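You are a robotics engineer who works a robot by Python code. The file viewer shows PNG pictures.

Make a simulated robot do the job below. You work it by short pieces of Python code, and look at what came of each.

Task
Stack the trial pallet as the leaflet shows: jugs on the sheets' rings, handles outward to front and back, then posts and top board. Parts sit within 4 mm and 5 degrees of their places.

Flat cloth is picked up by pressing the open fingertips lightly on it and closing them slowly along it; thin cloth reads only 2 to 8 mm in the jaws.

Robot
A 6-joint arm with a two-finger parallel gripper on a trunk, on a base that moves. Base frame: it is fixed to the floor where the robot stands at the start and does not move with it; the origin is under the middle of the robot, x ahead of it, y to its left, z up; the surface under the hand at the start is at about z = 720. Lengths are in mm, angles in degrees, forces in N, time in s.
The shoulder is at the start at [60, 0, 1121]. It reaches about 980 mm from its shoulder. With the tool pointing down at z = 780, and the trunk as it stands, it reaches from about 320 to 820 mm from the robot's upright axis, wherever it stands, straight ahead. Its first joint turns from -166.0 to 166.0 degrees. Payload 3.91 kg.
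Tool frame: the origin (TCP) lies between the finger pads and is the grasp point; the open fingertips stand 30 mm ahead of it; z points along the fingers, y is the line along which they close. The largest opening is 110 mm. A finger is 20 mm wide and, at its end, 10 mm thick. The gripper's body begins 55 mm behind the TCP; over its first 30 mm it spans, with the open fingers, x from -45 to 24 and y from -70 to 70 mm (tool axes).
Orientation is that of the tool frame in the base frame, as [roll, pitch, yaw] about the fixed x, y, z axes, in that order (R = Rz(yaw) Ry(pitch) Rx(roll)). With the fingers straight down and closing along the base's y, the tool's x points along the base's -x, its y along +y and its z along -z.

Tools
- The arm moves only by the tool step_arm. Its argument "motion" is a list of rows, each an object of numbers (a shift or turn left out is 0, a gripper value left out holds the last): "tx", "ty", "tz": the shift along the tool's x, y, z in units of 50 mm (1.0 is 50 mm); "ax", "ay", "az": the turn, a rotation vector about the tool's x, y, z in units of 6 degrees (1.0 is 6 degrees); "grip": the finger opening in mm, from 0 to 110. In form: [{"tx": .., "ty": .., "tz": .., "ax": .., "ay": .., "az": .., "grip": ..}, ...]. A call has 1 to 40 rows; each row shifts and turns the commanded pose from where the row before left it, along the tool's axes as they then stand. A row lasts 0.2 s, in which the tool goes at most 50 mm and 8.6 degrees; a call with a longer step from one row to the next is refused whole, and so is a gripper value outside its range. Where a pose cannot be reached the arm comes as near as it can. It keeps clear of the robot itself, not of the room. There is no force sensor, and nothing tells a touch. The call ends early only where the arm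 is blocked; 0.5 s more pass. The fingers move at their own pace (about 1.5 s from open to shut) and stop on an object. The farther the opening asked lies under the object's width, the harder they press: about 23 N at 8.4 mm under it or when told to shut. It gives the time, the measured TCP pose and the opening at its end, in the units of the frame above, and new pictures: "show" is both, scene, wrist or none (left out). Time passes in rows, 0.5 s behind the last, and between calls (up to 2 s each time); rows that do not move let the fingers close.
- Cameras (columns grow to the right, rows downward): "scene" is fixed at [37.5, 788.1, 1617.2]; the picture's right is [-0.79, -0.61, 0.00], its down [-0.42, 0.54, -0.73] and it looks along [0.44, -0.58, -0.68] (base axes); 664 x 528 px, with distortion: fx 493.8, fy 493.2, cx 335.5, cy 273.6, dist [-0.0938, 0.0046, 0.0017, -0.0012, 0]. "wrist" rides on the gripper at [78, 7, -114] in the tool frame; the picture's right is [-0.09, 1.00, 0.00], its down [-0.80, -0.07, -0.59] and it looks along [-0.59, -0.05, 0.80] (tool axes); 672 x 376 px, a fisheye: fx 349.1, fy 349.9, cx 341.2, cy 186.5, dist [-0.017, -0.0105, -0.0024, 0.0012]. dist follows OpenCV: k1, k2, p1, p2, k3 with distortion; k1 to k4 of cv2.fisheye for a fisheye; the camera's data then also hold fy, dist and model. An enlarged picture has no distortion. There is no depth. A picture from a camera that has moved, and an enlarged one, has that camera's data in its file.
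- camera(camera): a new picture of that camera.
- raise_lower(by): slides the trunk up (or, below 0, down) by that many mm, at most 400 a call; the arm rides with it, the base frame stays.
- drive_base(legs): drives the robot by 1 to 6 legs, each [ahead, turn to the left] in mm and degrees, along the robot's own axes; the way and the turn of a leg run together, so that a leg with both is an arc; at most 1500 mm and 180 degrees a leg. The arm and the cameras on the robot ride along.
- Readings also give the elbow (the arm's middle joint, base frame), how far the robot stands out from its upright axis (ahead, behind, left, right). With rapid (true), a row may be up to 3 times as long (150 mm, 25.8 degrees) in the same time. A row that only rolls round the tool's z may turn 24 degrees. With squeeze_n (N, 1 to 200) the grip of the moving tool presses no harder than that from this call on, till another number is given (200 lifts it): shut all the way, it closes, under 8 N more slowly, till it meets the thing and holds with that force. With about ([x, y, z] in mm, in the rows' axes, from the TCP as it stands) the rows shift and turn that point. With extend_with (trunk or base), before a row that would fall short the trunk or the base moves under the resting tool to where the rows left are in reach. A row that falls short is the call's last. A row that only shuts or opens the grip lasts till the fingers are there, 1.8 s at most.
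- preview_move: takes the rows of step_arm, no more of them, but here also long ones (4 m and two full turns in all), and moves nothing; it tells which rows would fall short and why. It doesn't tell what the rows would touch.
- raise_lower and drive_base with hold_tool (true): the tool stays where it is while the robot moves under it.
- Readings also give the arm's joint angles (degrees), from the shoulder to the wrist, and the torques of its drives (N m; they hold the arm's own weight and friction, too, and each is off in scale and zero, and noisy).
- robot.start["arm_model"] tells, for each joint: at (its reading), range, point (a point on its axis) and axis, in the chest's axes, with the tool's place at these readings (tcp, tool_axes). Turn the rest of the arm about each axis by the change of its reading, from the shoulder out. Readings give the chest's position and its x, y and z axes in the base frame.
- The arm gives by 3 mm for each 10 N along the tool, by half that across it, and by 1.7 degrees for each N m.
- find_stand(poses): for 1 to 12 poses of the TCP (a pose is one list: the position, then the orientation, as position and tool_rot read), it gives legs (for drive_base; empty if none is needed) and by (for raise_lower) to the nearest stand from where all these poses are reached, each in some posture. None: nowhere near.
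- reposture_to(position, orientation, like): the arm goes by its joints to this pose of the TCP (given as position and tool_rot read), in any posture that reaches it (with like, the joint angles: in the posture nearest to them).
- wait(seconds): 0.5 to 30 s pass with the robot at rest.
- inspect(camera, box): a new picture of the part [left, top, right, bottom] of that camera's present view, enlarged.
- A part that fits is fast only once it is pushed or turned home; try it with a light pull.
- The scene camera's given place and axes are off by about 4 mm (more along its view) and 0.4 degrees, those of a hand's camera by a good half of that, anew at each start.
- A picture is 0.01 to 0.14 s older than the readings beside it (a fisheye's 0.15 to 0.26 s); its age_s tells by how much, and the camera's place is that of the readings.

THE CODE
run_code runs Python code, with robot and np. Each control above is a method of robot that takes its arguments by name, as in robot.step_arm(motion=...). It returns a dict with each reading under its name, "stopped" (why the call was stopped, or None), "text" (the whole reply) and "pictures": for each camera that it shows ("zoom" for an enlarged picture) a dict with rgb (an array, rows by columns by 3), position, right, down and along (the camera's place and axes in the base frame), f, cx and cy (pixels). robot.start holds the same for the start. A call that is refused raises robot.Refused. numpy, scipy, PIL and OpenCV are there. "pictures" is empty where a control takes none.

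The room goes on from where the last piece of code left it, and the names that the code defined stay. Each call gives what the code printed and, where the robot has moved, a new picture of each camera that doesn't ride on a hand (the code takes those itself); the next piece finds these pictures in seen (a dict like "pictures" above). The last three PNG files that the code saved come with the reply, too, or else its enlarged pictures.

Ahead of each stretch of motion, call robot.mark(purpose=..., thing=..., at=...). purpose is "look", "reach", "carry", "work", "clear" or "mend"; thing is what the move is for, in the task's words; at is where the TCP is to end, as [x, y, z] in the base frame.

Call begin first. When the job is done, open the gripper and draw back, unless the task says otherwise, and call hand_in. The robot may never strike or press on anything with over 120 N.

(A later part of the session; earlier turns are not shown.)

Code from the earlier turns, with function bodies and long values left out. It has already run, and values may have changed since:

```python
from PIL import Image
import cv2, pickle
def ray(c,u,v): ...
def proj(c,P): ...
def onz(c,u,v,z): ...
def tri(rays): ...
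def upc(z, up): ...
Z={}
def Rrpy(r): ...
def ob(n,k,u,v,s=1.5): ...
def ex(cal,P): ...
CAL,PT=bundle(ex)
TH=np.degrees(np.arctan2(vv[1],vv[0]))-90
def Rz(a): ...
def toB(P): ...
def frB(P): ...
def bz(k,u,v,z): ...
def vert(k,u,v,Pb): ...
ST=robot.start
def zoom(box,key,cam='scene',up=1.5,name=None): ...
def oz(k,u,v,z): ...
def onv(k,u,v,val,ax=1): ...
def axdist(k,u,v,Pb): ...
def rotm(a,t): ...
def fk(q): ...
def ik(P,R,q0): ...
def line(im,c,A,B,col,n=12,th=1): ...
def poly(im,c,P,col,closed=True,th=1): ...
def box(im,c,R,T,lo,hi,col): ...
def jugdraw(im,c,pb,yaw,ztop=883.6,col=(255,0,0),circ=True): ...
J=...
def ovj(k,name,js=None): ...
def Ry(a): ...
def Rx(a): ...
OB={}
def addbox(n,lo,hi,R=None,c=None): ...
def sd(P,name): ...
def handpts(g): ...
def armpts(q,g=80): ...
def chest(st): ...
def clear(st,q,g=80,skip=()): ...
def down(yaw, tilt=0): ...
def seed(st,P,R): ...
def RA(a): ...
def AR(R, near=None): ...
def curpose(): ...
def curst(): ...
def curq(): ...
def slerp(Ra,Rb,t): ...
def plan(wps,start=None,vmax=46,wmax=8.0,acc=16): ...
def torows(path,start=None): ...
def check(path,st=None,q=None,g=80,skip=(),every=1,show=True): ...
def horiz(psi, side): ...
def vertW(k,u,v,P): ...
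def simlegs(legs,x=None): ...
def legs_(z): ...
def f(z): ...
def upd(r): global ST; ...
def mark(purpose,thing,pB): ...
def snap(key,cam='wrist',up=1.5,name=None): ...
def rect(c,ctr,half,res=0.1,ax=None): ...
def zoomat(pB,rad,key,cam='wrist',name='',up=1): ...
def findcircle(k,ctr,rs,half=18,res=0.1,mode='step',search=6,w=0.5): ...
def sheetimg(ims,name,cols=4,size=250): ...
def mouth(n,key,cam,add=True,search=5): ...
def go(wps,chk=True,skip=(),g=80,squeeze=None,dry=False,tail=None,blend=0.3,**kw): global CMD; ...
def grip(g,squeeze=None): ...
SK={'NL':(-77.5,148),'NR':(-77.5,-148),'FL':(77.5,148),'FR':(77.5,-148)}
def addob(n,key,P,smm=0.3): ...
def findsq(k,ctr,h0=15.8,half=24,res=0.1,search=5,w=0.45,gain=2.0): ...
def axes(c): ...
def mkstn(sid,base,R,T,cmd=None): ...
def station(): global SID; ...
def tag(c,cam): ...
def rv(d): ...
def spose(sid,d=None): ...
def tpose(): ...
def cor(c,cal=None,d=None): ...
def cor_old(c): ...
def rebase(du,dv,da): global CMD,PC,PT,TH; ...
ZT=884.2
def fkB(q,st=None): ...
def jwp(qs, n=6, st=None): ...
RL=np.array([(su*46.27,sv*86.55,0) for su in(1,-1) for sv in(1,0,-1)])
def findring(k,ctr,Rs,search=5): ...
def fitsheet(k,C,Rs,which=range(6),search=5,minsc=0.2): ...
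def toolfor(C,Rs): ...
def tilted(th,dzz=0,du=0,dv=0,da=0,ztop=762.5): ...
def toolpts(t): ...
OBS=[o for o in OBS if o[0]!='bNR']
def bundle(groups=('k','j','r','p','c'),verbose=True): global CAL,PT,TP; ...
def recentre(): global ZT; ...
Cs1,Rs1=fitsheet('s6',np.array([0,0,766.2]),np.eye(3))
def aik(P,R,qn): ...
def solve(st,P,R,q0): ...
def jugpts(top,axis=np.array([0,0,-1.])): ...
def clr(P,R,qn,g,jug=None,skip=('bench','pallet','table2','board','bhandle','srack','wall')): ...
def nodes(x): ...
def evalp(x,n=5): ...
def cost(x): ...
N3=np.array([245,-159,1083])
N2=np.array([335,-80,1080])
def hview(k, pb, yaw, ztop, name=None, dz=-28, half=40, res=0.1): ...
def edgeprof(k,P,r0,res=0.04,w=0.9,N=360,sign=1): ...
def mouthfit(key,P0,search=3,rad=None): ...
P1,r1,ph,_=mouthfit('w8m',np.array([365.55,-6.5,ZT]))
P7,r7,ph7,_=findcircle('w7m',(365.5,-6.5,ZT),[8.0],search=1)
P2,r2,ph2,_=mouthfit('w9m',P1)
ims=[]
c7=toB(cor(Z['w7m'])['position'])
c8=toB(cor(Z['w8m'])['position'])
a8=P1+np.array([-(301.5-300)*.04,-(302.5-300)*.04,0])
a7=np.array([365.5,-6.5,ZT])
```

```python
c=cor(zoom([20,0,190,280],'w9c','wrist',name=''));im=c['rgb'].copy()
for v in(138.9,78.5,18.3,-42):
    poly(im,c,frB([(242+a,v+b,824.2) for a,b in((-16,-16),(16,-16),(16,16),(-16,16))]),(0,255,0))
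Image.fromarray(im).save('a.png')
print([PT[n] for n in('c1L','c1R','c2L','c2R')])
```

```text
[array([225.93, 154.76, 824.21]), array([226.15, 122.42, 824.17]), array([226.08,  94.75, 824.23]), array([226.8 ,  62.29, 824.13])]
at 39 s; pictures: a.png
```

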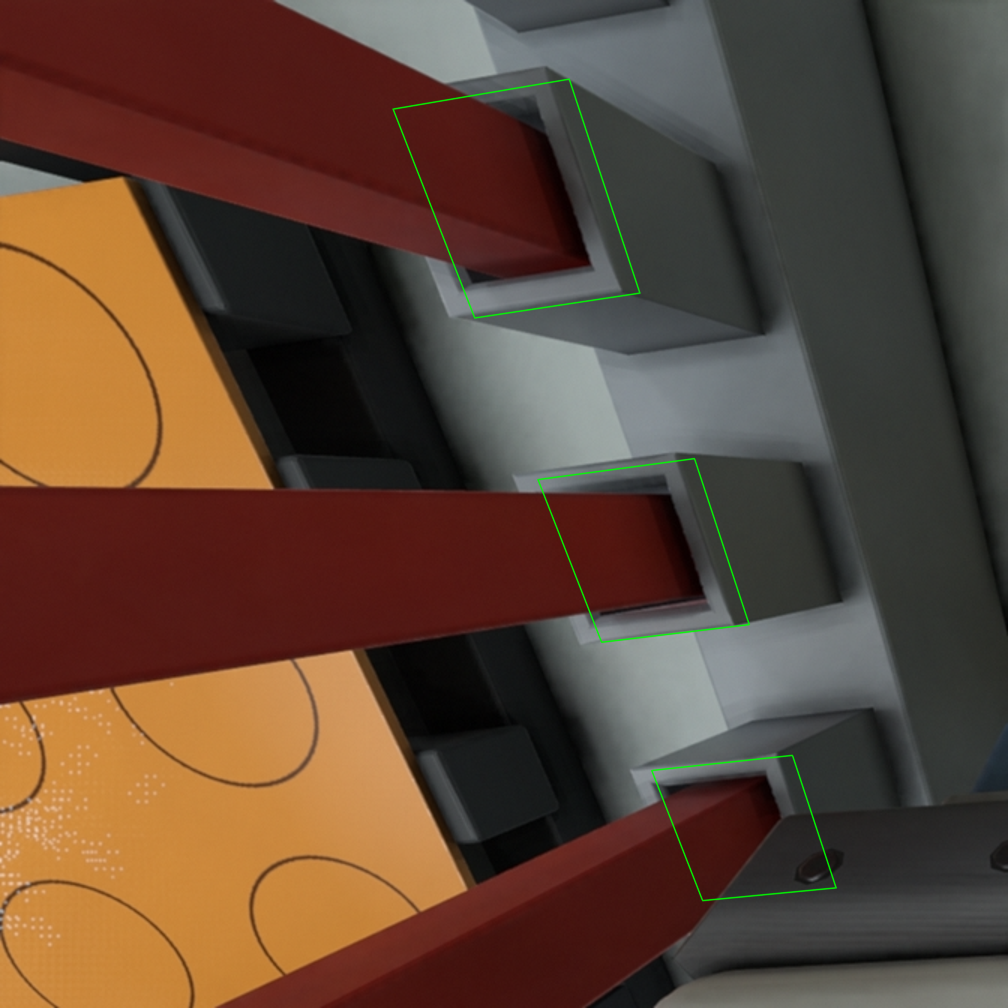

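```python
for zt in(720,723.3):
    b=bz('s0postbot',295,765,zt); zr=vert('s0postbot',272,615,b)[2]; p=bz('s0postbot',277,594,zr); print(zt,b,zr,vert('s0postbot',265,512,p))
ims=[]
for k,pb in (('s9c2',(242,78,815)),('s9c3',(242,18,815))):
    zoomat(pb,42,k,cam='scene',name='');ims.append(Z[k]['rgb'])
Image.fromarray(np.hstack(ims)).save('a.png');print(ims[0].shape)
Image.fromarray(Z['w9c']['rgb']).save('b.png')
```

```text
720 [217.17 163.05 720.  ] 790.2177533623676 [224.4  155.27 826.39]
723.3 [214.13 164.46 723.3 ] 793.2584707105657 [221.33 156.71 829.3 ]
(524, 664, 3)
at 39 s; pictures: a.png, b.png
```

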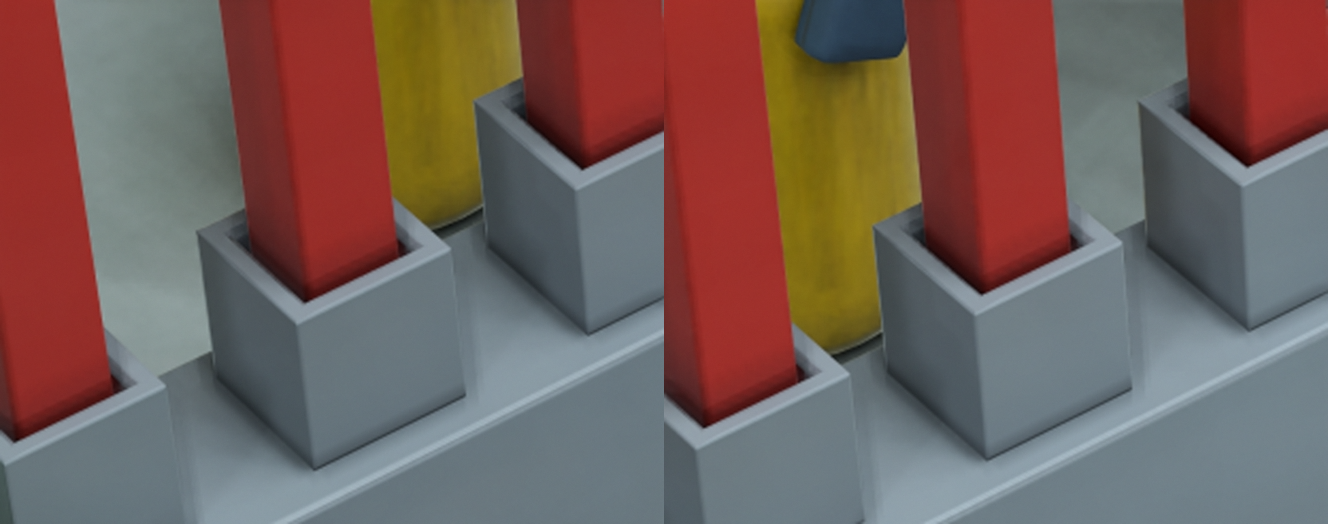

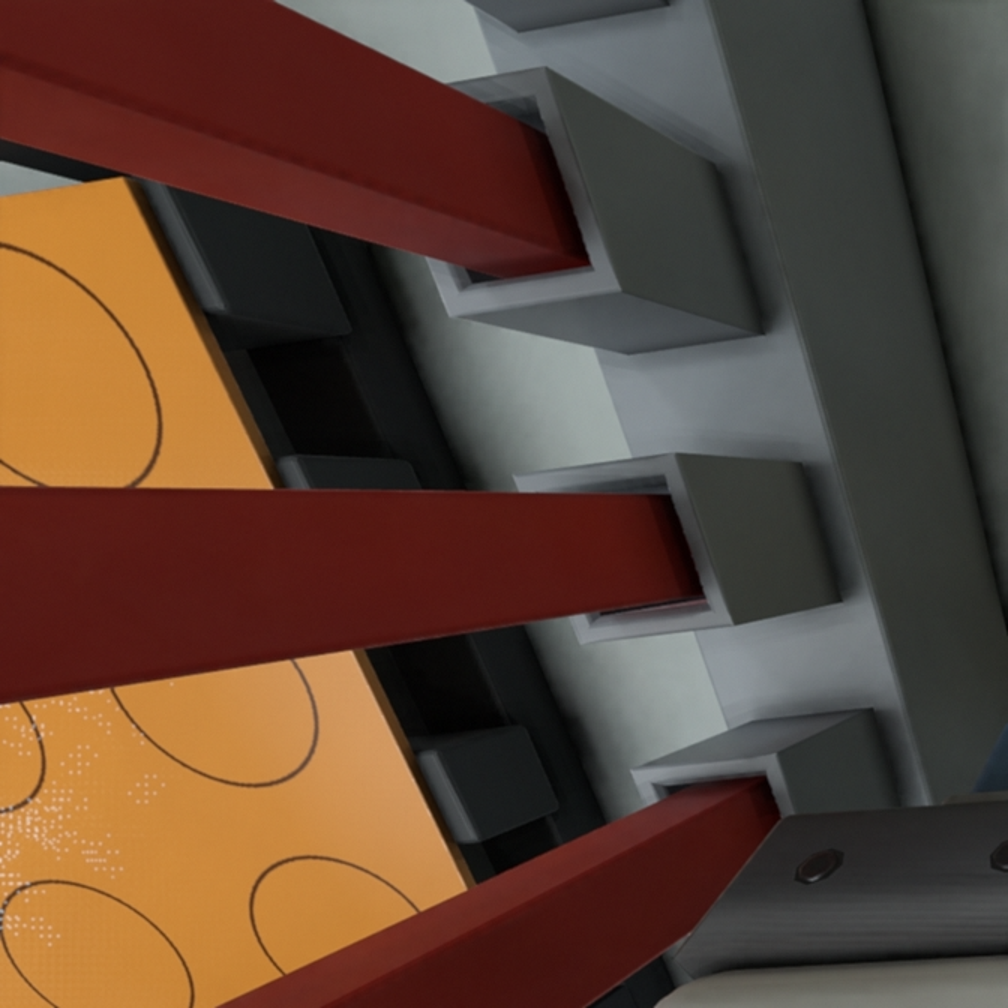

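```python
ob('c2L','s9c2',297,322,1.5);ob('c2R','s9c2',451,249,1.5);ob('c2B','s9c2',197,233,1.5)
ob('c2R','w9c',450,318,2);ob('c2B','w9c',546,67,2)
ob('c3L','s9c3',313,314,1.5);ob('c3R','s9c3',457,241,1.5);ob('c3B','s9c3',209,226,1.5)
ob('c3L','w9c',514,476,2);ob('c3R','w9c',581,643,2);ob('c3B','w9c',677,453,2)
ob('c4L','s9c3',579,186,1.5);ob('c4B','s9c3',474,102,1.5);ob('c4L','w9c',632,771,2);ob('c4B','w9c',777,756,2)
ob('qFL','s6',191,407,1.5);ob('qFL','w9c',128,177,2)
for i in(1,2,4):
    p=Cs1+Rs1@RL[i]
    for k in('s6','w9c'):
        P,r,s_=findring(k,p,np.eye(3),search=9);print(i,k,P,r,s_)
        if i<3 and s_>.2: addob('q%d'%i,k,P,0.4)
addob('jY6','w8m',a8,0.15)
ob('jY6','s6Y6',490,187,3)
s=bundle(groups=('k','j','r','p','c','q'))
for n in PT:
    if n[0] in 'kcqlb' or n in('jY6','p1L','p4R','ra'): print(n,PT[n])
```

```text
1 s6 [ 46.39  -2.38 766.2 ] 30.617227157385777 0.7472887313155511
1 w9c [ 39.48  -2.34 766.2 ] 30.855786684277312 0.4241247811604278
2 s6 [ 45.7  -88.73 766.2 ] 30.617765464664668 0.7131931466178465
2 w9c [ 38.68 -89.48 766.2 ] 30.872908322215515 0.41812748041980186
4 s6 [-46.01  -1.76 766.2 ] 30.634723777759817 0.6125339567527955
4 w9c [-53.04  -2.11 766.2 ] 30.169109529261778 0.1921265518220678
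cal [ 1.77 -4.08 -4.78  0.1  -0.13  0.38 -1.65 -0.22 -0.98 -0.04 -0.02 -0.03] 
sd  [1.76 1.44 1.73 0.06 0.07 0.07 0.53 0.14 0.77 0.06 0.09 0.07] rms 0.5399610945124232 tp [ 23.35 -65.13  25.24  46.    24.54   6.49 -89.04]
0 [-0.23 -1.    1.22] [ 0.04 -0.05  0.06]
1 [-0.26  0.82 -0.69] [0.   0.02 0.  ]
2 [0.23 0.06 0.51] [-0.08  0.01 -0.05]
3 [-0.31  0.25 -0.2 ] [ 0.01 -0.   -0.  ]
5 [-0.4   0.78  0.43] [-0.04 -0.02 -0.03]
7 [ 0.09 -2.13  0.21] [-0.01  0.   -0.  ]
8 [-0.1   0.19 -0.04] [-0. -0.  0.]
9 [ 0.87  1.   -0.95] [ 0.05 -0.02  0.03]
big [('kNL', 'w0pal', array([2.5, 2. ])), ('c1L', 's0postbot', array([-0.4,  2.3])), ('c2L', 's0postbot', array([-1. ,  2.5])), ('qFL', 's6', array([ 1.2, -3.5]))]
bFR [296.9  219.72 876.17]
c1L [224.54 155.07 824.99]
c1R [224.82 122.82 824.95]
c2B [257.03  96.03 824.83]
c2L [224.8   95.43 824.94]
c2R [224.66  62.8  824.92]
c3B [257.35  35.81 824.87]
c3L [224.28  35.54 824.86]
c3R [224.76   3.08 824.98]
c4B [257.24 -24.3  824.86]
c4L [224.41 -24.51 824.81]
jY6 [365.54  -8.99 886.56]
kFL [ 78.4  147.69 773.59]
kFR [  78.09 -148.1   773.63]
kNL [-77.78 147.27 773.47]
kNR [ -77.79 -148.36  773.58]
lat3 [-98.55 -58.52 764.29]
lat3L [-97.92 -28.48 763.86]
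p1L [ 232.21  148.56 1161.37]
p4R [ 232.07  -50.89 1161.37]
q1 [ 45.2   -1.61 767.81]
q2 [ 44.49 -87.52 767.79]
qFL [ 96.24 123.27 767.59]
ra [ 11.45 298.52 863.41]
at 39 s; pictures: none, as the robot has not moved
```

```python
for z in(718,720,722,724):
    print(z,'scene',bz('s0sheet',590,783,z)[0],bz('s0sheet',995,500,z)[0],'| w3',bz('w3b',735,972,z)[0],bz('w3b',1005,640,z)[0],'| w2',bz('w2pal',0,181,z)[0],bz('w2pal',360,2,z)[0])
def tri2(*a): P,e=tri([ray(cor(Z[k]),u,v) for k,u,v in a]); return toB(P),round(max(e),2)
print('bracket',tri2(('s0pal',39,477),('w2pal',867,452)),tri2(('s0pal',71,509),('w2pal',864,410)),tri2(('s0pal',289,747),('w2pal',845,48)),tri2(('s0pal',255,712),('w2pal',848,113)))
print('rack',tri2(('s0postbot',295,765),('w2pal',843,650)))
c=zoomat((-85,160,745),45,'s9k',cam='scene',name='a.png',up=1.5)
```

```text
718 scene -166.35294840333955 -166.84464141643792 | w3 -167.99654532652482 -166.48288618507195 | w2 -169.94509821296498 -170.42589817951531
720 scene -167.33580821650114 -167.82640175787364 | w3 -169.6237381815492 -168.13255497786398 | w2 -169.7646926182227 -170.24324274339193
722 scene -168.31866802966266 -168.80816209930933 | w3 -171.25093103657358 -169.78222377065603 | w2 -169.5842870234804 -170.06058730726852
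724 scene -169.30152784282424 -169.78992244074504 | w3 -172.8781238915979 -171.43189256344812 | w2 -169.40388142873817 -169.8779318711451
bracket (array([ 90.22, 186.47, 723.33]), np.float64(0.06)) (array([ 66.21, 185.96, 723.97]), np.float64(0.12)) (array([-88.9 , 186.96, 724.03]), np.float64(0.21)) (array([-66.08, 186.98, 722.72]), np.float64(0.45))
rack (array([214.08, 164.49, 725.25]), np.float64(1.16))
at 39 s; pictures: a.png
```

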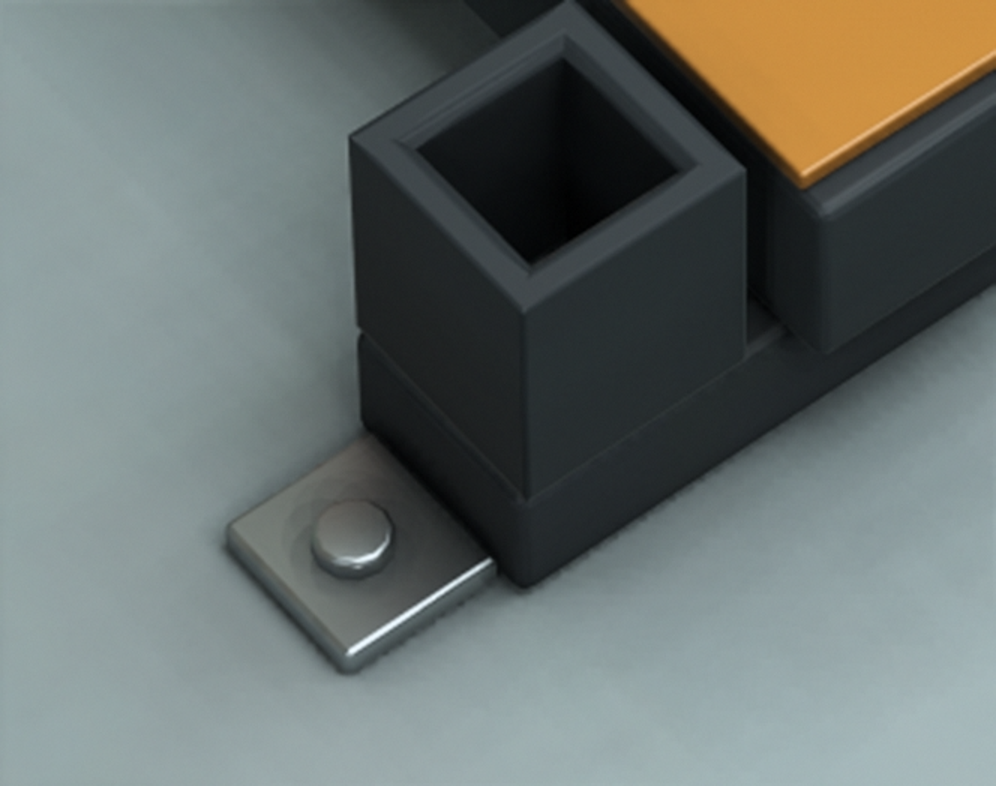

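```python
a=bz('s9k',527,310,773.6);print(a,vert('s9k',527,498,a),vert('s9k',525,590,a))
a=bz('s9k',803,176,766.5);print('sheet corner',a,vert('s9k',803,186,a)); a=bz('s9k',824,208,764);print('slat',a,vert('s9k',826,356,a))
```

```text
[-93.72 162.85 773.6 ] [-93.42 163.26 738.85] [-93.12 163.65 721.27]
sheet corner [-94.11 123.58 766.5 ] [-94.12 123.57 764.68]
slat [-97.63 123.36 764.  ] [-97.9  123.03 736.52]
at 39 s; pictures: none, as the robot has not moved
```

```python
ZB=720.5; ZS1=767.0
recentre(); JH=ZT-ZB
Cs1,Rs1=fitsheet('s6',np.array([0,0,ZS1]),np.eye(3));print(Cs1)
RL=np.array([(su*46.1,sv*86.3,0) for su in(1,-1) for sv in(1,0,-1)])
RN=dict(BL=0,BM=1,BR=2,FL=3,FM=4,FR=5)
def target(ring,C,Rs,z):
    a=C+Rs@RL[RN[ring]]; b=RL[RN[ring]]; t=(0.6*a+0.4*b); t[2]=z; return t
R8,T8=spose(8); p8=toB(T8);R8=Rz(-TH)@R8
bot=np.r_[PT['jY6'][:2],ZB]; HB=R8.T@(bot-p8); JUG=(R8.T@(PT['jY6']-p8),R8.T@np.array([0,0,-1.]))
tg=target('FL',Cs1,Rs1,ZS1); Rp=Rz(180-184.3)@R8; Pp=tg-Rp@HB; print(tg,Pp)
CMD=list(tpose())
wp=[dict(p=CMD[0]+[0,3,100],R=down(86,-20.2),v=28,r=40),dict(p=N2+[0,0,-10],R=down(99,-20.5),r=50,v=35),dict(p=N3+[0,0,-10],R=down(98,-20.5),r=50),dict(p=(100,-130,1040),R=down(92,-20.2),r=80),dict(p=Pp+[0,0,70],R=Rp,r=50),dict(p=Pp+[0,0,12],R=Rp,v=25)]
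p=plan(wp,start=tuple(CMD));q=curq();cs=[]
ST1=curst()
for P,R,_ in p:
    c,q=clr(P,R,q,56,JUG);cs.append(round(c))
print(len(p),cs)
if min(cs)>=22:
    mark('carry','yellow jug',Pp)
    go(wp,skip=('bench',),g=56,squeeze=14)
    snap('W10',name='a.png'); zoomat(tg+[0,0,70],120,'s10',cam='scene',name='b.png',up=1.5)
```

```text
recentre [  0.23  -0.38 773.57] 0.0037179443759950224 ZT 886.5441795041717
  ring 0 [ 0.22 -2.23] r 30.59 s 0.78
  ring 1 [-0.47 -1.92] r 30.58 s 0.75
  ring 2 [-1.14 -1.61] r 30.58 s 0.71
  ring 3 [ 0.47 -1.55] r 30.59 s 0.79
  ring 4 [-0.19 -1.26] r 30.59 s 0.61
  ring 5 [-0.86 -0.95] r 30.58 s 0.75
 fit [-0.33 -1.59 -0.44] scale 0.9967 res 0.05
[ -0.33  -1.59 767.  ]
[-45.9   85.56 767.  ] [-48.33  75.96 876.67]
24 [27, 29, 29, 31, 37, 40, 38, 35, 37, 38, 38, 46, 55, 79, 95, 110, 129, 153, 177, 201, 216, 222, 222, 222]
rows 24 ikerr 0.0 minclear (np.float64(26.9), 'leaf', 7) @ 0 
 qmin [-50.  15.  44.  20.  18.  90.] qmax [-10.  69. 117.  31.  76. 131.] qend [-50.  30. 116.  31.  18. 124.] dqmax [ 5.  7. 12.  4.  5.  7.]
t 44.4 stopped None pB [-46.94  75.43 892.1 ] ang [ 83.8   -0.09 -19.8 ] grip 54.7 q [-50.   29.6 116.1  29.2  18.8 125.6]
  read-cmd [ 1.39 -0.53  3.43] [-0.36  0.03  0.18]
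at 44 s; pictures: scene, a.png, b.png
```

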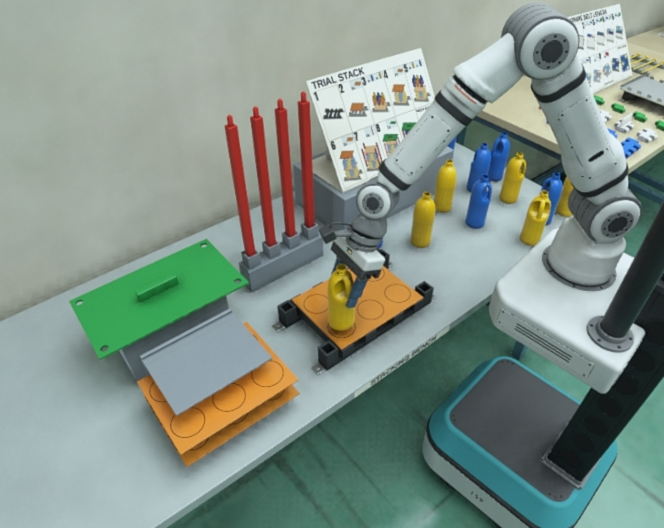

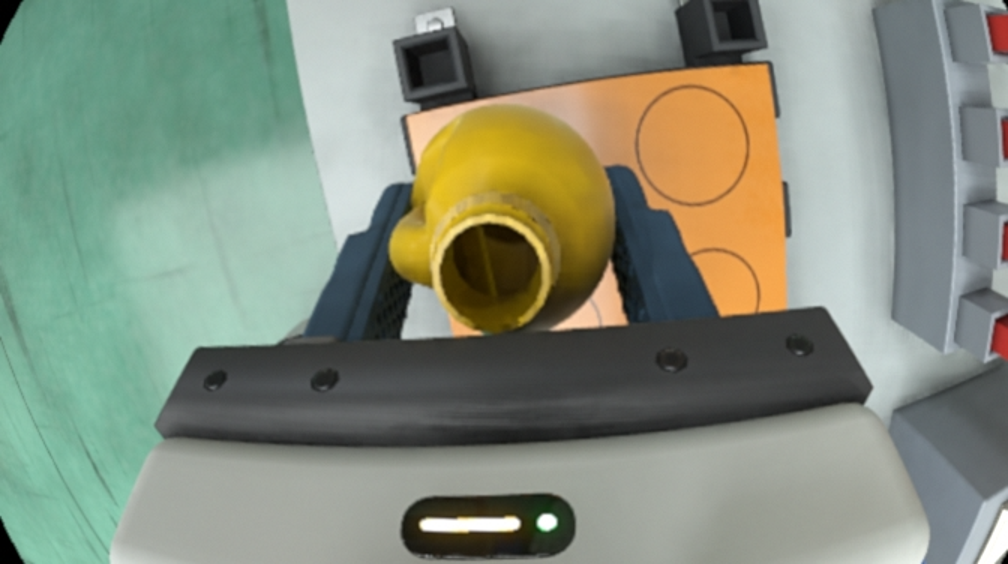

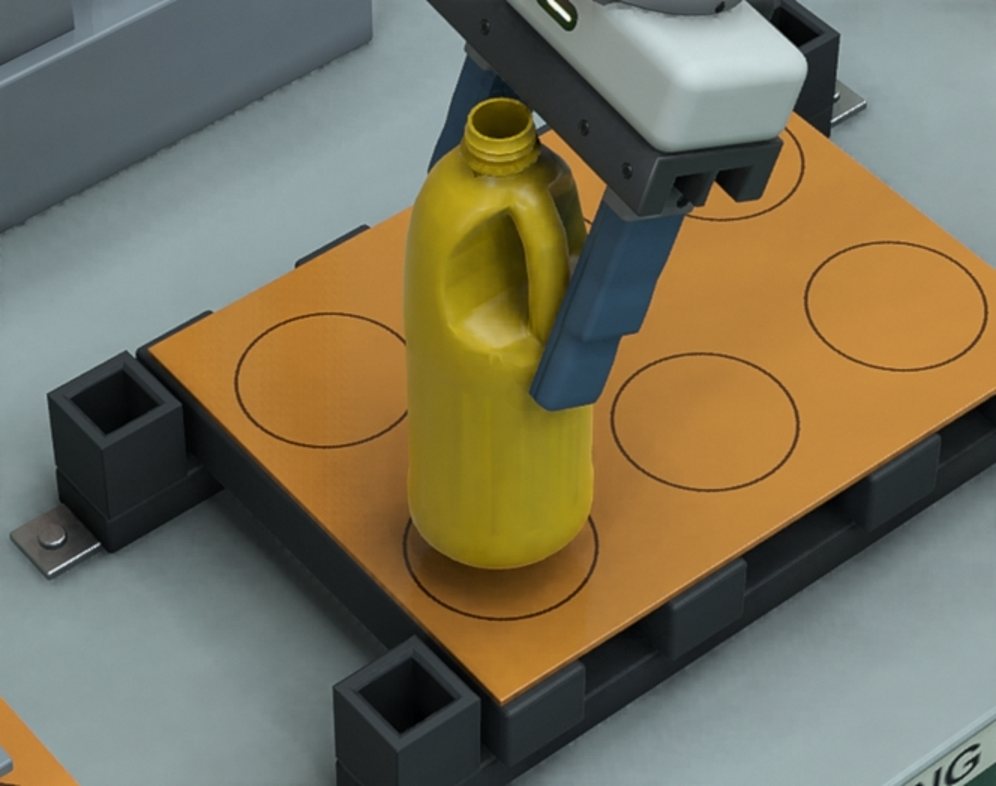

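```python
pt,Rt=tpose()
zoomat((46,86,ZS1),50,'w10r',name='');P,r,s_=findring('w10r',Cs1+Rs1@RL[0],np.eye(3));print('ring by wrist',P,r,'scene',Cs1+Rs1@RL[0]*.9985)
for n in('NL','FL'):
    p=(np.sign(SK[n][0])*78,148,773.6);zoomat(p,45,'w10k'+n,name='');P,h,s_,im=findsq('w10k'+n,p);print(n,P,h,PT['k'+n]); addob('k'+n,'w10k'+n,P)
top=pt+Rt@JUG[0]; print('pred top',top,'pred bottom',pt+Rt@HB)
Pm,rm,ph,_=mouthfit('w10m',top)
zoomat(top,40,'s10m',cam='scene',name='');Ps,rs,_,im=findcircle('s10m',top,[8.0],search=5);print(Ps,rs)
cw=toB(cor(Z['w10m'])['position']);cs=toB(cor(Z['s10m'])['position']);nn=lambda x:x/np.linalg.norm(x)
print('tri',tri([(cw,nn(Pm-cw)),(cs,nn(Ps-cs))]))
b=pt+Rt@HB
c=cor(zoomat(b,48,'s10b',cam='scene',name='',up=1.5));im=c['rgb'].copy();a=np.linspace(0,2*np.pi,60)
for r,z in((29,10),(29,25),(26.5,2)): poly(im,c,frB(b+np.stack([r*np.cos(a),r*np.sin(a),z+0*a],1)),(255,0,0))
Image.fromarray(im).save('a.png')
```

```text
ring by wrist [ 46.2   84.75 767.  ] 30.535007045069026 scene [ 46.36  84.23 767.  ]
NL [-76.86 148.06 773.6 ] 15.711131353833258 [-78.   147.65 773.47]
FL [ 78.75 147.75 773.6 ] 15.801042467651776 [ 78.18 148.06 773.59]
pred top [-44.81  85.82 948.73] pred bottom [-44.92  84.74 782.67]
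w10m mouth [-46.33  86.25 948.73] r 8.145 sc 0.96 phase -0.2 snr 1 camdz 78
[-43.98  85.01 948.73] 7.882526847529085
tri (array([-46.07,  86.84, 951.2 ]), [np.float64(0.09481417599518245), np.float64(0.09481417599520538)])
at 44 s; pictures: a.png
```

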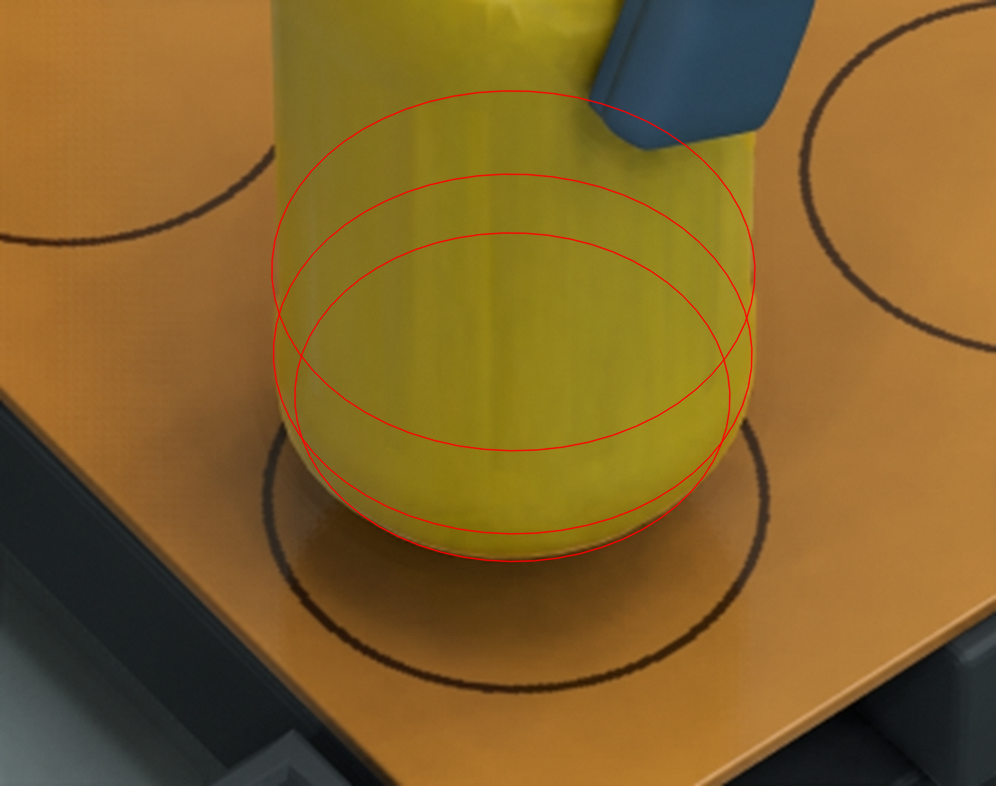

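```python
CMD=[pt,Rt]
go([dict(p=Pp+[0,0,5],R=Rp,v=8,r=2),dict(p=Pp+[0,0,-0.3],R=Rp,v=4)],chk=False)
pt,Rt=tpose();print('bottom',pt+Rt@HB)
mark('clear','yellow jug',Pp+[0,0,110])
grip(76)
CMD=list(tpose())
go([dict(p=Pp+[0,0,105],R=Rp,v=35)],chk=False)
top=np.r_[tg[:2],ZS1+JH]
def locate(key,top,search=4):
    Pm,rm,ph,_=mouthfit('w'+key,top,search)
    zoomat(top,40,'s'+key,cam='scene',name='');Ps,rs,sc,im=findcircle('s'+key,top,[8.0],search=6)
    cw=toB(cor(Z['w'+key])['position']);cs=toB(cor(Z['s'+key])['position'])
    P,e=tri([(cw,nn(Pm-cw)),(cs,nn(Ps-cs))]);print('scene',Ps,'sc %.2f'%sc,'tri',P,'%.2f'%e[0],'true r %.3f'%(rm*(cw[2]-P[2])/(cw[2]-Pm[2])));return P,ph
P,ph=locate('11m',top)
zoomat(tg+[0,0,70],120,'s11',cam='scene',name='b.png',up=1.5);
```

```text
t 45.2 stopped None pB [-48.44  75.68 878.  ] ang [ 83.33  -0.   -20.7 ] grip 54.7 q [-50.   31.4 116.7  35.3  16.4 119.9]
  read-cmd [-0.11 -0.28  1.63] [ 0.54  0.02 -0.29]
bottom [-45.96  86.15 767.74]
t 45.9 stopped None pB [-47.56  76.72 875.  ] ang [ 83.33  -0.   -20.7 ] grip 75.9 q [-50.   31.5 116.8  35.7  16.2 119.5]
t 47.4 stopped None pB [-48.09  74.64 982.2 ] ang [ 83.93   0.   -19.9 ] grip 75.9 q [-50.   20.4 113.3  18.5  29.8 137.3]
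  read-cmd [ 0.24 -1.32  0.53] [-0.25  0.11  0.31]
w11m mouth [-46.88  86.65 933.04] r 8.329 sc 1.00 phase 0.3 snr 52 camdz 183
scene [-45.15  85.67 933.04] sc 0.99 tri [-46.75  86.91 934.95] 0.06 true r 8.242
at 47 s; pictures: scene, b.png
```

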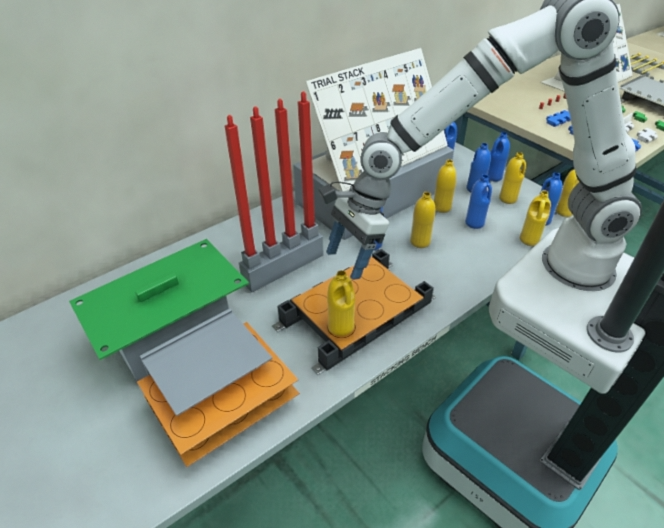

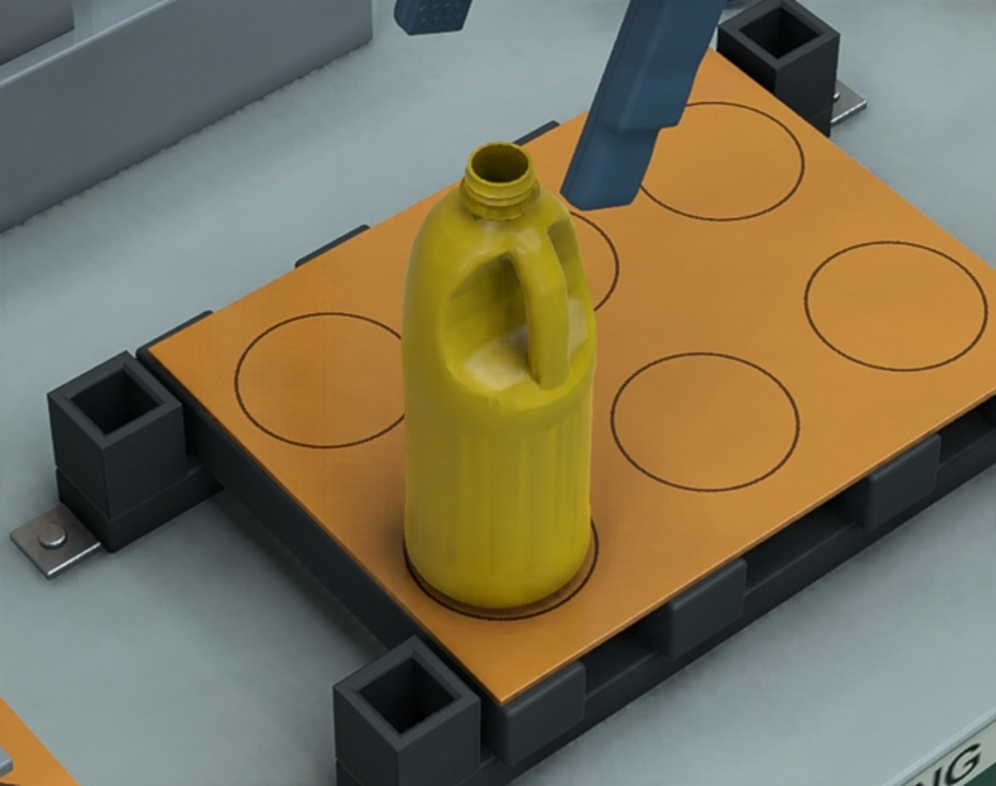

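```python
JH=167.5; ZT=ZB+JH-0.3
JZ={n:ZT for n in J}
for n in J:
    if n!='Y6' and 's1'+n in Z:
        o=[o for o in OBS if o[0]=='j'+n and o[1]=='s1'+n][0]; p=bz(o[1],o[2],o[3],886.6)
J['Y6']=[-46.7,86.9,180.3];JZ['Y6']=935
def sdcyl(P,c,r,z0,z1):
    a=np.hypot(P[:,0]-c[0],P[:,1]-c[1])-r; b=np.maximum(z0-P[:,2],P[:,2]-z1)
    return np.hypot(np.maximum(a,0),np.maximum(b,0))+np.minimum(np.maximum(a,b),0)
def sdjug(P,n): return np.minimum(sdcyl(P,J[n],29.5,JZ[n]-JH,JZ[n]-22),sdcyl(P,J[n],13,JZ[n]-30,JZ[n]))
def platform(st):
    R=Rz(st[3]); OB['platform']=(np.array(st[:3])+R@np.array([-45,0,-215]),np.array([165,180,56.]),R)
def heldpts(P,R,top,ax):
    t=P+R@top; a=R@ax; e1=np.cross(a,[1,0,0.3]);e1/=np.linalg.norm(e1);e2=np.cross(a,e1)
    return np.array([np.r_[t+a*d+r*(np.cos(x)*e1+np.sin(x)*e2),0] for d,r in((30,25),(60,29),(95,29),(130,29),(JH,28)) for x in np.arange(0,6.28,.39)])
def pathclear(path,g,held=None,skip=(),hn=None,st=None,q=None):
    st=st or curst(); q=curq() if q is None else q; platform(st); Rc,tc=chest(st); out=[];Q=[];E=0
    for P,R,gg in path:
        q,e=solve(st,P,R,q); E=max(E,e); Q.append(q); A=armpts(q,max(g,gg or 0))[3:]; A[:,:3]=A[:,:3]@Rc.T+tc
        if held is not None: A=np.vstack([A,held(P,R)])
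        d={n:(sd(A[:,:3],n)-A[:,3]).min() for n in OB if n not in skip}
        d.update({n:(sdjug(A[:,:3],n)-A[:,3]).min() for n in J if n!=hn and n not in skip})
        n=min(d,key=d.get); out.append((round(d[n]),n))
    Q=np.array(Q); print('rows',len(path),'ikerr %.1f'%E,'qmin',Q.min(0).round(),'qmax',Q.max(0).round(),'\n clear',' '.join('%d%s'%(c,':'+n if c<30 else '') for c,n in out)); return out,E
def yawwps(pts,y0,y1,radii,t0=None,**kw):
    # waypoints whose heading runs from y0 to y1 (unwrapped) in step with the way
    P=np.array([CMD[0]]+[p for p in pts],float); s=np.r_[0,np.cumsum(np.linalg.norm(np.diff(P,axis=0),axis=1))]; s/=s[-1]
    return [dict(p=p,R=down(y0+(y1-y0)*f,0 if t0 is None else t0*(1-f)),r=r) for p,f,r in zip(pts,s[1:],radii)]
PRE=52
def showjug(n,key):
    top=np.array([J[n][0],J[n][1],JZ[n]])
    P,ph=locate(key,top)
    y=ph+20*np.round((J[n][2]-ph)/20); print(n,'yaw',y,'(coarse',J[n][2],')')
    zoomat(P-[0,0,40],55,'w'+key+'h',name='')
    c=cor(Z['w'+key+'h']);im=np.ascontiguousarray(np.clip(c['rgb']*1.15,0,255).astype(np.uint8))
    for dy,col in((0,(255,0,0)),(20,(0,255,0)),(-20,(0,255,255))):
        d=np.array([np.cos(np.radians(y+dy)),np.sin(np.radians(y+dy))]); poly(im,c,frB(np.c_[P[0]+HO[:,0]*d[0],P[1]+HO[:,0]*d[1],P[2]+HO[:,1]]),col,False)
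    Image.fromarray(im).save('a.png'); return P,y
HO=np.array([[14,-18],[20,-22.5],[25,-30],[27.5,-45],[28.3,-66]])
CMD=list(tpose())
n='Y5'; pre=np.array([J[n][0],J[n][1],ZT+PRE])
wp=yawwps([(0,-60,995),(55,-200,980),pre],84,-60,[150,150,0],t0=-20)
wp[0]['g']=76
p=plan(wp,start=tuple(CMD));pathclear(p,76);
```

```text
rows 21 ikerr 78.0 qmin [-50.  11. 114.  -7.  29. 140.] qmax [ -4.  20. 125.  18.  39. 250.] 
 clear 31 29:Y6 29:Y6 36 48 64 80 98 118 138 129 124 107 89 74 60 49 40 35 34 34
at 47 s; pictures: none, as the robot has not moved
```

```python
wp=yawwps([(-5,-50,1000),(60,-200,985),pre],84,120,[150,150,0],t0=-20)
wp[0]['g']=76
p=plan(wp,start=tuple(CMD));o,E=pathclear(p,76)
if E<.1 and min(o)[0]>15:
    mark('reach','yellow jug',pre-[0,0,PRE+45]); go(wp,chk=False)
    P,y=showjug(n,'12m')
```

```text
rows 12 ikerr 0.0 qmin [-49.  13. 114.   0.  31.  70.] qmax [ -4.  20. 125.  19.  44. 135.] 
 clear 32 38 66 101 141 135 103 78 66 45 35 34
t 50.2 stopped None pB [  89.9  -312.34  941.2 ] ang [120.13   0.1    0.  ] grip 75.9 q [ -4.   17.1 124.3  -0.1  38.6  70. ]
  read-cmd [0.91 0.49 1.5 ] [-0.05  0.09  0.13]
w12m mouth [  88.52 -314.04  887.7 ] r 8.128 sc 0.99 phase 7.9 snr 46 camdz 169
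scene [  87.93 -311.57  887.7 ] sc 0.99 tri [  89.29 -314.27  885.92] 0.67 true r 8.213
Y5 yaw -52.069515216671036 (coarse -60 )
at 50 s; pictures: scene, a.png
```

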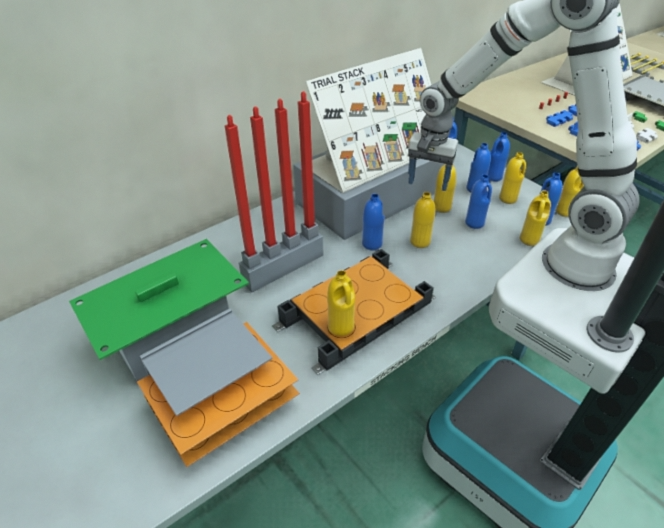

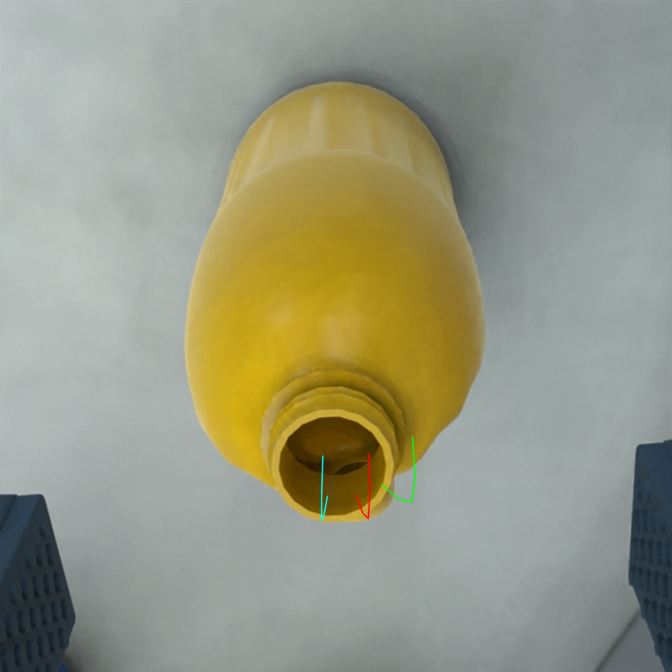

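```python
DEP=44
def yawnow(near):
    R=CMD[1]; y=np.degrees(np.arctan2(R[1,0],R[0,0])); return near+(y-near+180)%360-180
def grasp(n,P,y,gy):
    global CMD,HB,HT,HY
    J[n]=[P[0],P[1],y]; CMD=list(tpose()); G=np.array([P[0],P[1],886.5-DEP])
    go([dict(p=G+[0,0,68],R=down(gy),v=30,r=15),dict(p=G,R=down(gy),v=26)],chk=False)
    pt,Rt=tpose(); HB=Rt.T@(np.array([P[0],P[1],886.5-JH])-pt); HT=Rt.T@(np.array([P[0],P[1],886.5])-pt); HB[1]*=0.5; HT[1]=0
    HY=Rt.T@np.array([np.cos(np.radians(y)),np.sin(np.radians(y)),0]); print('  HB',HB)
    r=grip(44,squeeze=14); CMD=list(tpose()); return r['grip_width']
def placepose(ring,C,Rs,z,ey):
    tg=target(ring,C,Rs,z); want=0 if ring[0]=='B' else 180
    R=down(ey); d=R@HY; err=(want-np.degrees(np.arctan2(d[1],d[0]))+180)%360-180; assert abs(err)<10
    R=down(ey+err); return tg,tg-R@HB,R,ey+err
held=lambda P,R:heldpts(P,R,HT,np.array([0,0,1.]))
def setdown(n,Pp,Rp,tg,name,key):
    global CMD
    CMD=list(tpose()); print('  hover',CMD[0]-Pp)
    go([dict(p=Pp+[0,0,4],R=Rp,v=9,r=2),dict(p=Pp,R=Rp,v=4)],chk=False)
    mark('clear',name,Pp+[0,0,DEP+PRE]); grip(69)
    CMD=list(tpose()); print('  after opening',CMD[0]-Pp)
    go([dict(p=np.r_[CMD[0][:2],Pp[2]+DEP+PRE],R=Rp,v=36)],chk=False)
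    top=np.r_[tg[:2],tg[2]+JH]; P,ph=locate(key,top)
    J[n]=[P[0],P[1],0];JZ[n]=P[2]; print(n,'PLACED err vs target',(P-top),'yaw err %.1f'%ph); CMD=list(tpose()); return P
ZP1=886.5-JH+48.3
w=grasp(n,P,y,y+180)
tg,Pp,Rp,ey=placepose('BL',Cs1,Rs1,ZP1,180)
g0=CMD[0]
wp=[dict(p=g0+[-4,6,75],R=CMD[1],r=45,v=35),dict(p=(52,-130,Pp[2]+35),R=down(160),r=80),dict(p=Pp+[3,-25,32],R=Rp,r=25),dict(p=Pp+[0,0,12],R=Rp,v=20)]
p=plan(wp,start=tuple(CMD));o,E=pathclear(p,56,held,hn=n,skip=('bench',))
```

```text
t 51.8 stopped None pB [  87.73 -313.18  843.1 ] ang [127.83  -0.3   -0.3 ] grip 75.9 q [ -3.7  29.4 127.1   0.7  23.4  61.4]
  read-cmd [-1.56  1.1   0.6 ] [ 0.42 -0.05 -0.1 ]
  HB [ -1.6   -0.04 123.84]
t 53.1 stopped None pB [  88.22 -313.06  842.7 ] ang [127.83  -0.2   -0.3 ] grip 45.5 q [ -3.7  29.5 127.    0.7  23.4  61.4]
rows 14 ikerr 0.0 qmin [-46.  20.  90.   0.  25.  51.] qmax [ -4.  40. 127.   1.  49.  62.] 
 clear 65 66 60 47 35 26:pallet 27:pallet 27:pallet 27:pallet 26:pallet 26:pallet 22:pallet 12:pallet 5:pallet
at 53 s; pictures: scene
```

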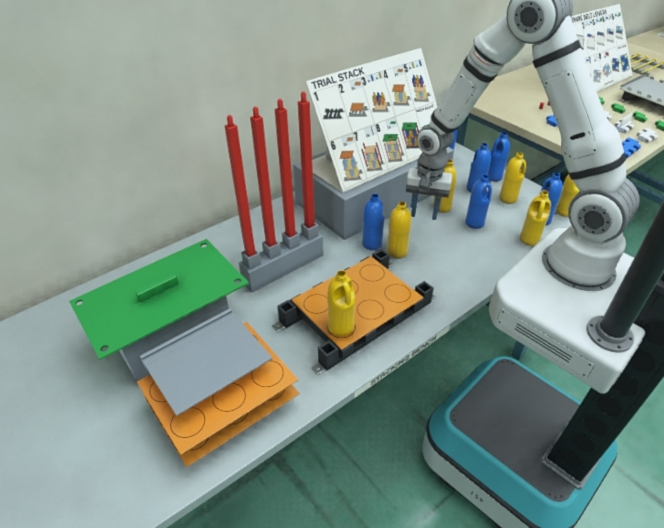

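```python
snap('W13',name='a.png'); zoomat((70,-270,810),140,'s13',cam='scene',name='b.png',up=1.5);print(ST['text'])
```

```text
time_s: 53.1
position: [511.5, -214.8, 842.7]
tool_rot: [179.8, -0.3, 114.2]
grip_width: 45.5
joint angles: [-3.7, 29.5, 0.0, 127.0, 0.7, 23.4, 61.4]
joint torques: [0.22, -16.48, 0.25, -5.33, 0.05, 0.0, -0.04]
elbow: [329.9, -203.3, 1371.5]
joints allow a turn about the tool's z of: [110.0, -230.0]
trunk travel left (down, up): [-466.0, 144.0]
robot x, y, heading: [39.5, -180.4, -7.5]
stands out: [532.0, 260.0, 263.0, 263.0]
chest position: [40.7, -180.7, 1041.4]
chest axes: [[0.9912, -0.1325, -0.0002], [0.1325, 0.9912, 0.0], [0.0002, 0.0, 1.0]]
at 53 s; pictures: a.png, b.png
```

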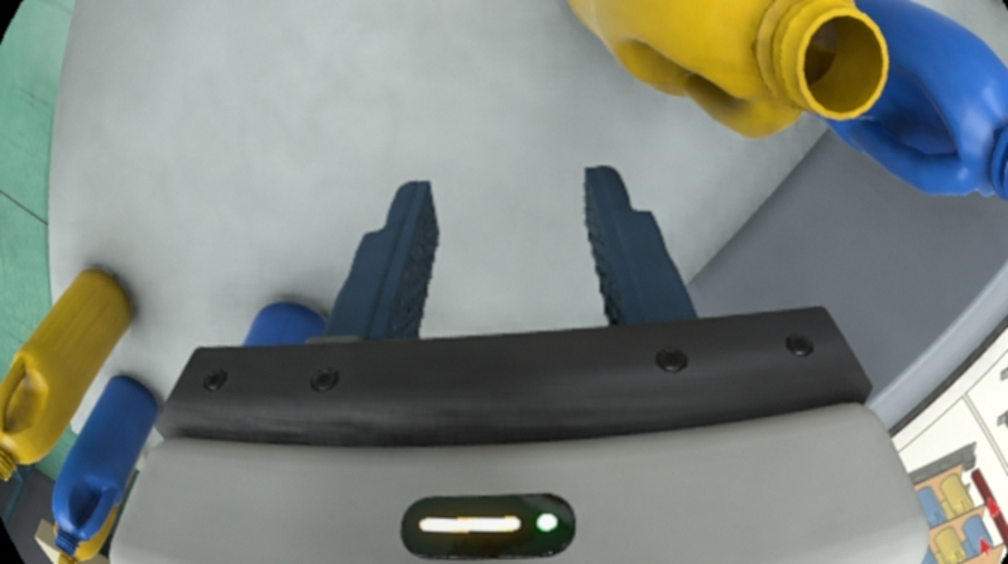

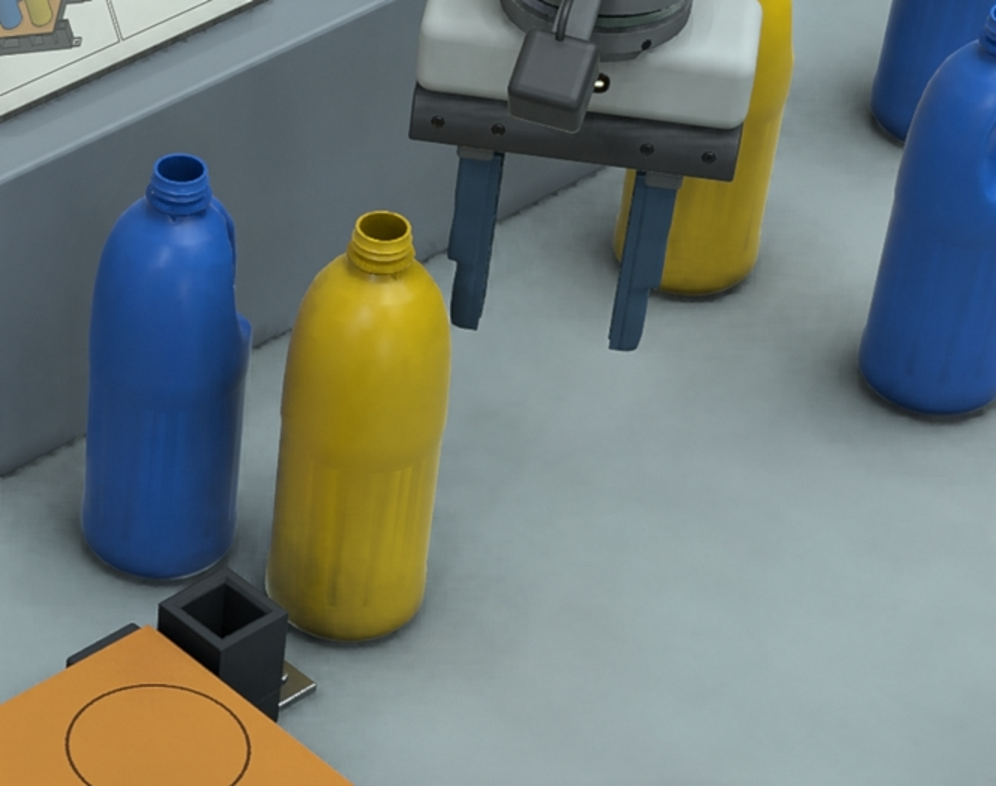

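```python
p=bz('s13',381,229,886.5);print(p)
J['Y5'][:2]=p[:2]; JZ['Y5']=886.5
P,y=showjug('Y5','13m')
def survey(names):
    for m in names:
        top=np.array([J[m][0],J[m][1],JZ[m] if JZ[m]>900 else 886.5]); zoomat(top,40,'_s',cam='scene',name=''); Ps,rs,sc,im=findcircle('_s',top,[8.0],search=5)
        print(m,(Ps-top)[:2],'sc %.2f'%sc,end=' | ')
survey([m for m in J if m!='Y5'])
```

```text
[  97.56 -229.03  886.5 ]
w13m mouth [  97.6  -230.66  886.5 ] r 8.235 sc 1.00 phase 8.5 snr 93 camdz 71
scene [  97.99 -230.55  886.5 ] sc 0.99 tri [  97.87 -230.58  886.4 ] 0.16 true r 8.247
Y5 yaw -51.500643928027756 (coarse -52.069515216671036 )
Y1 [ 0.98 -2.09] sc 0.01 | B1 [ 0.06 -0.21] sc 0.99 | Y2 [ 0.06 -0.24] sc 1.00 | Y3 [-0.1   0.17] sc 0.99 | B2 [ 0.02 -0.11] sc 0.99 | B3 [ 0.12 -0.11] sc 0.99 | Y4 [-0.48 -0.47] sc 0.80 | B4 [ 0.07 -0.06] sc 0.99 | B5 [-9.88 10.37] sc 0.78 | B6 [ 0.05 -0.06] sc 0.99 | Y6 [-0.1   0.07] sc 1.00 |
at 53 s; pictures: a.png
```

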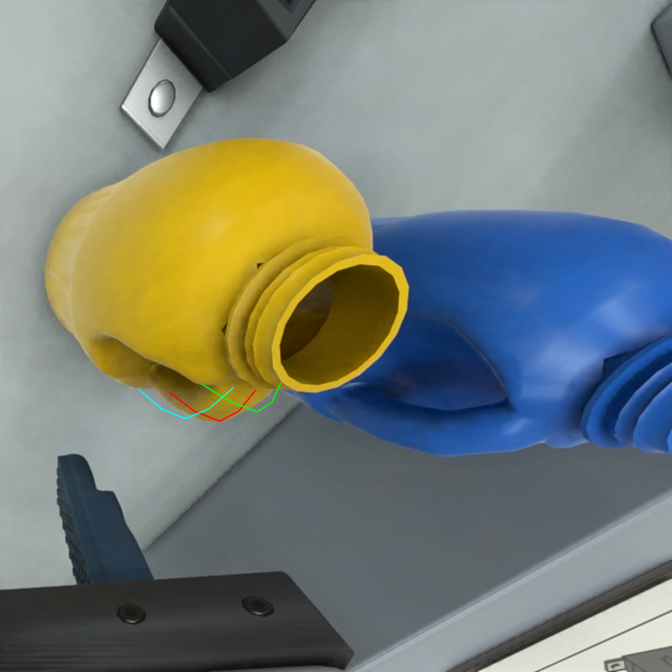

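```python
J['Y5']=[97.8,-230.6,-51.5]
for m in J:
    if JZ[m]<900: JZ[m]=886.5
ZT=886.5
CMD=list(tpose())
n='B6'; pre=np.array([J[n][0],J[n][1],ZT+PRE])
wp=[dict(p=CMD[0]+[0,0,102],R=down(120),g=72,r=35),dict(p=pre,R=down(77))]
p=plan(wp,start=tuple(CMD));o,E=pathclear(p,72)
if E<.1 and min(o)[0]>10:
    mark('mend','blue jug beside the shifted yellow jug',pre-[0,0,PRE+DEP]); go(wp,chk=False)
    P,y=showjug(n,'14m')
```

```text
rows 10 ikerr 0.0 qmin [-15.  19. 105.   0.  25.  62.] qmax [ -4.  29. 127.   1.  46. 124.] 
 clear 22:Y5 23:Y5 38 48 48 27:Y5 22:Y5 22:Y5 30 33
t 55.6 stopped None pB [ 166.75 -197.7   936.6 ] ang [76.93 -0.    0.1 ] grip 71.9 q [-14.9  29.1 105.1  -0.1  45.8 124.1]
  read-cmd [-0.35  2.35 -1.9 ] [-0.1   0.02 -0.07]
w14m mouth [ 165.99 -198.18  886.5 ] r 8.188 sc 1.00 phase -9.3 snr 72 camdz 165
scene [ 167.14 -200.1   886.5 ] sc 0.98 tri [ 165.91 -198.24  887.63] 0.56 true r 8.132
B6 yaw -109.29019120706953 (coarse -105 )
at 56 s; pictures: scene, a.png
```

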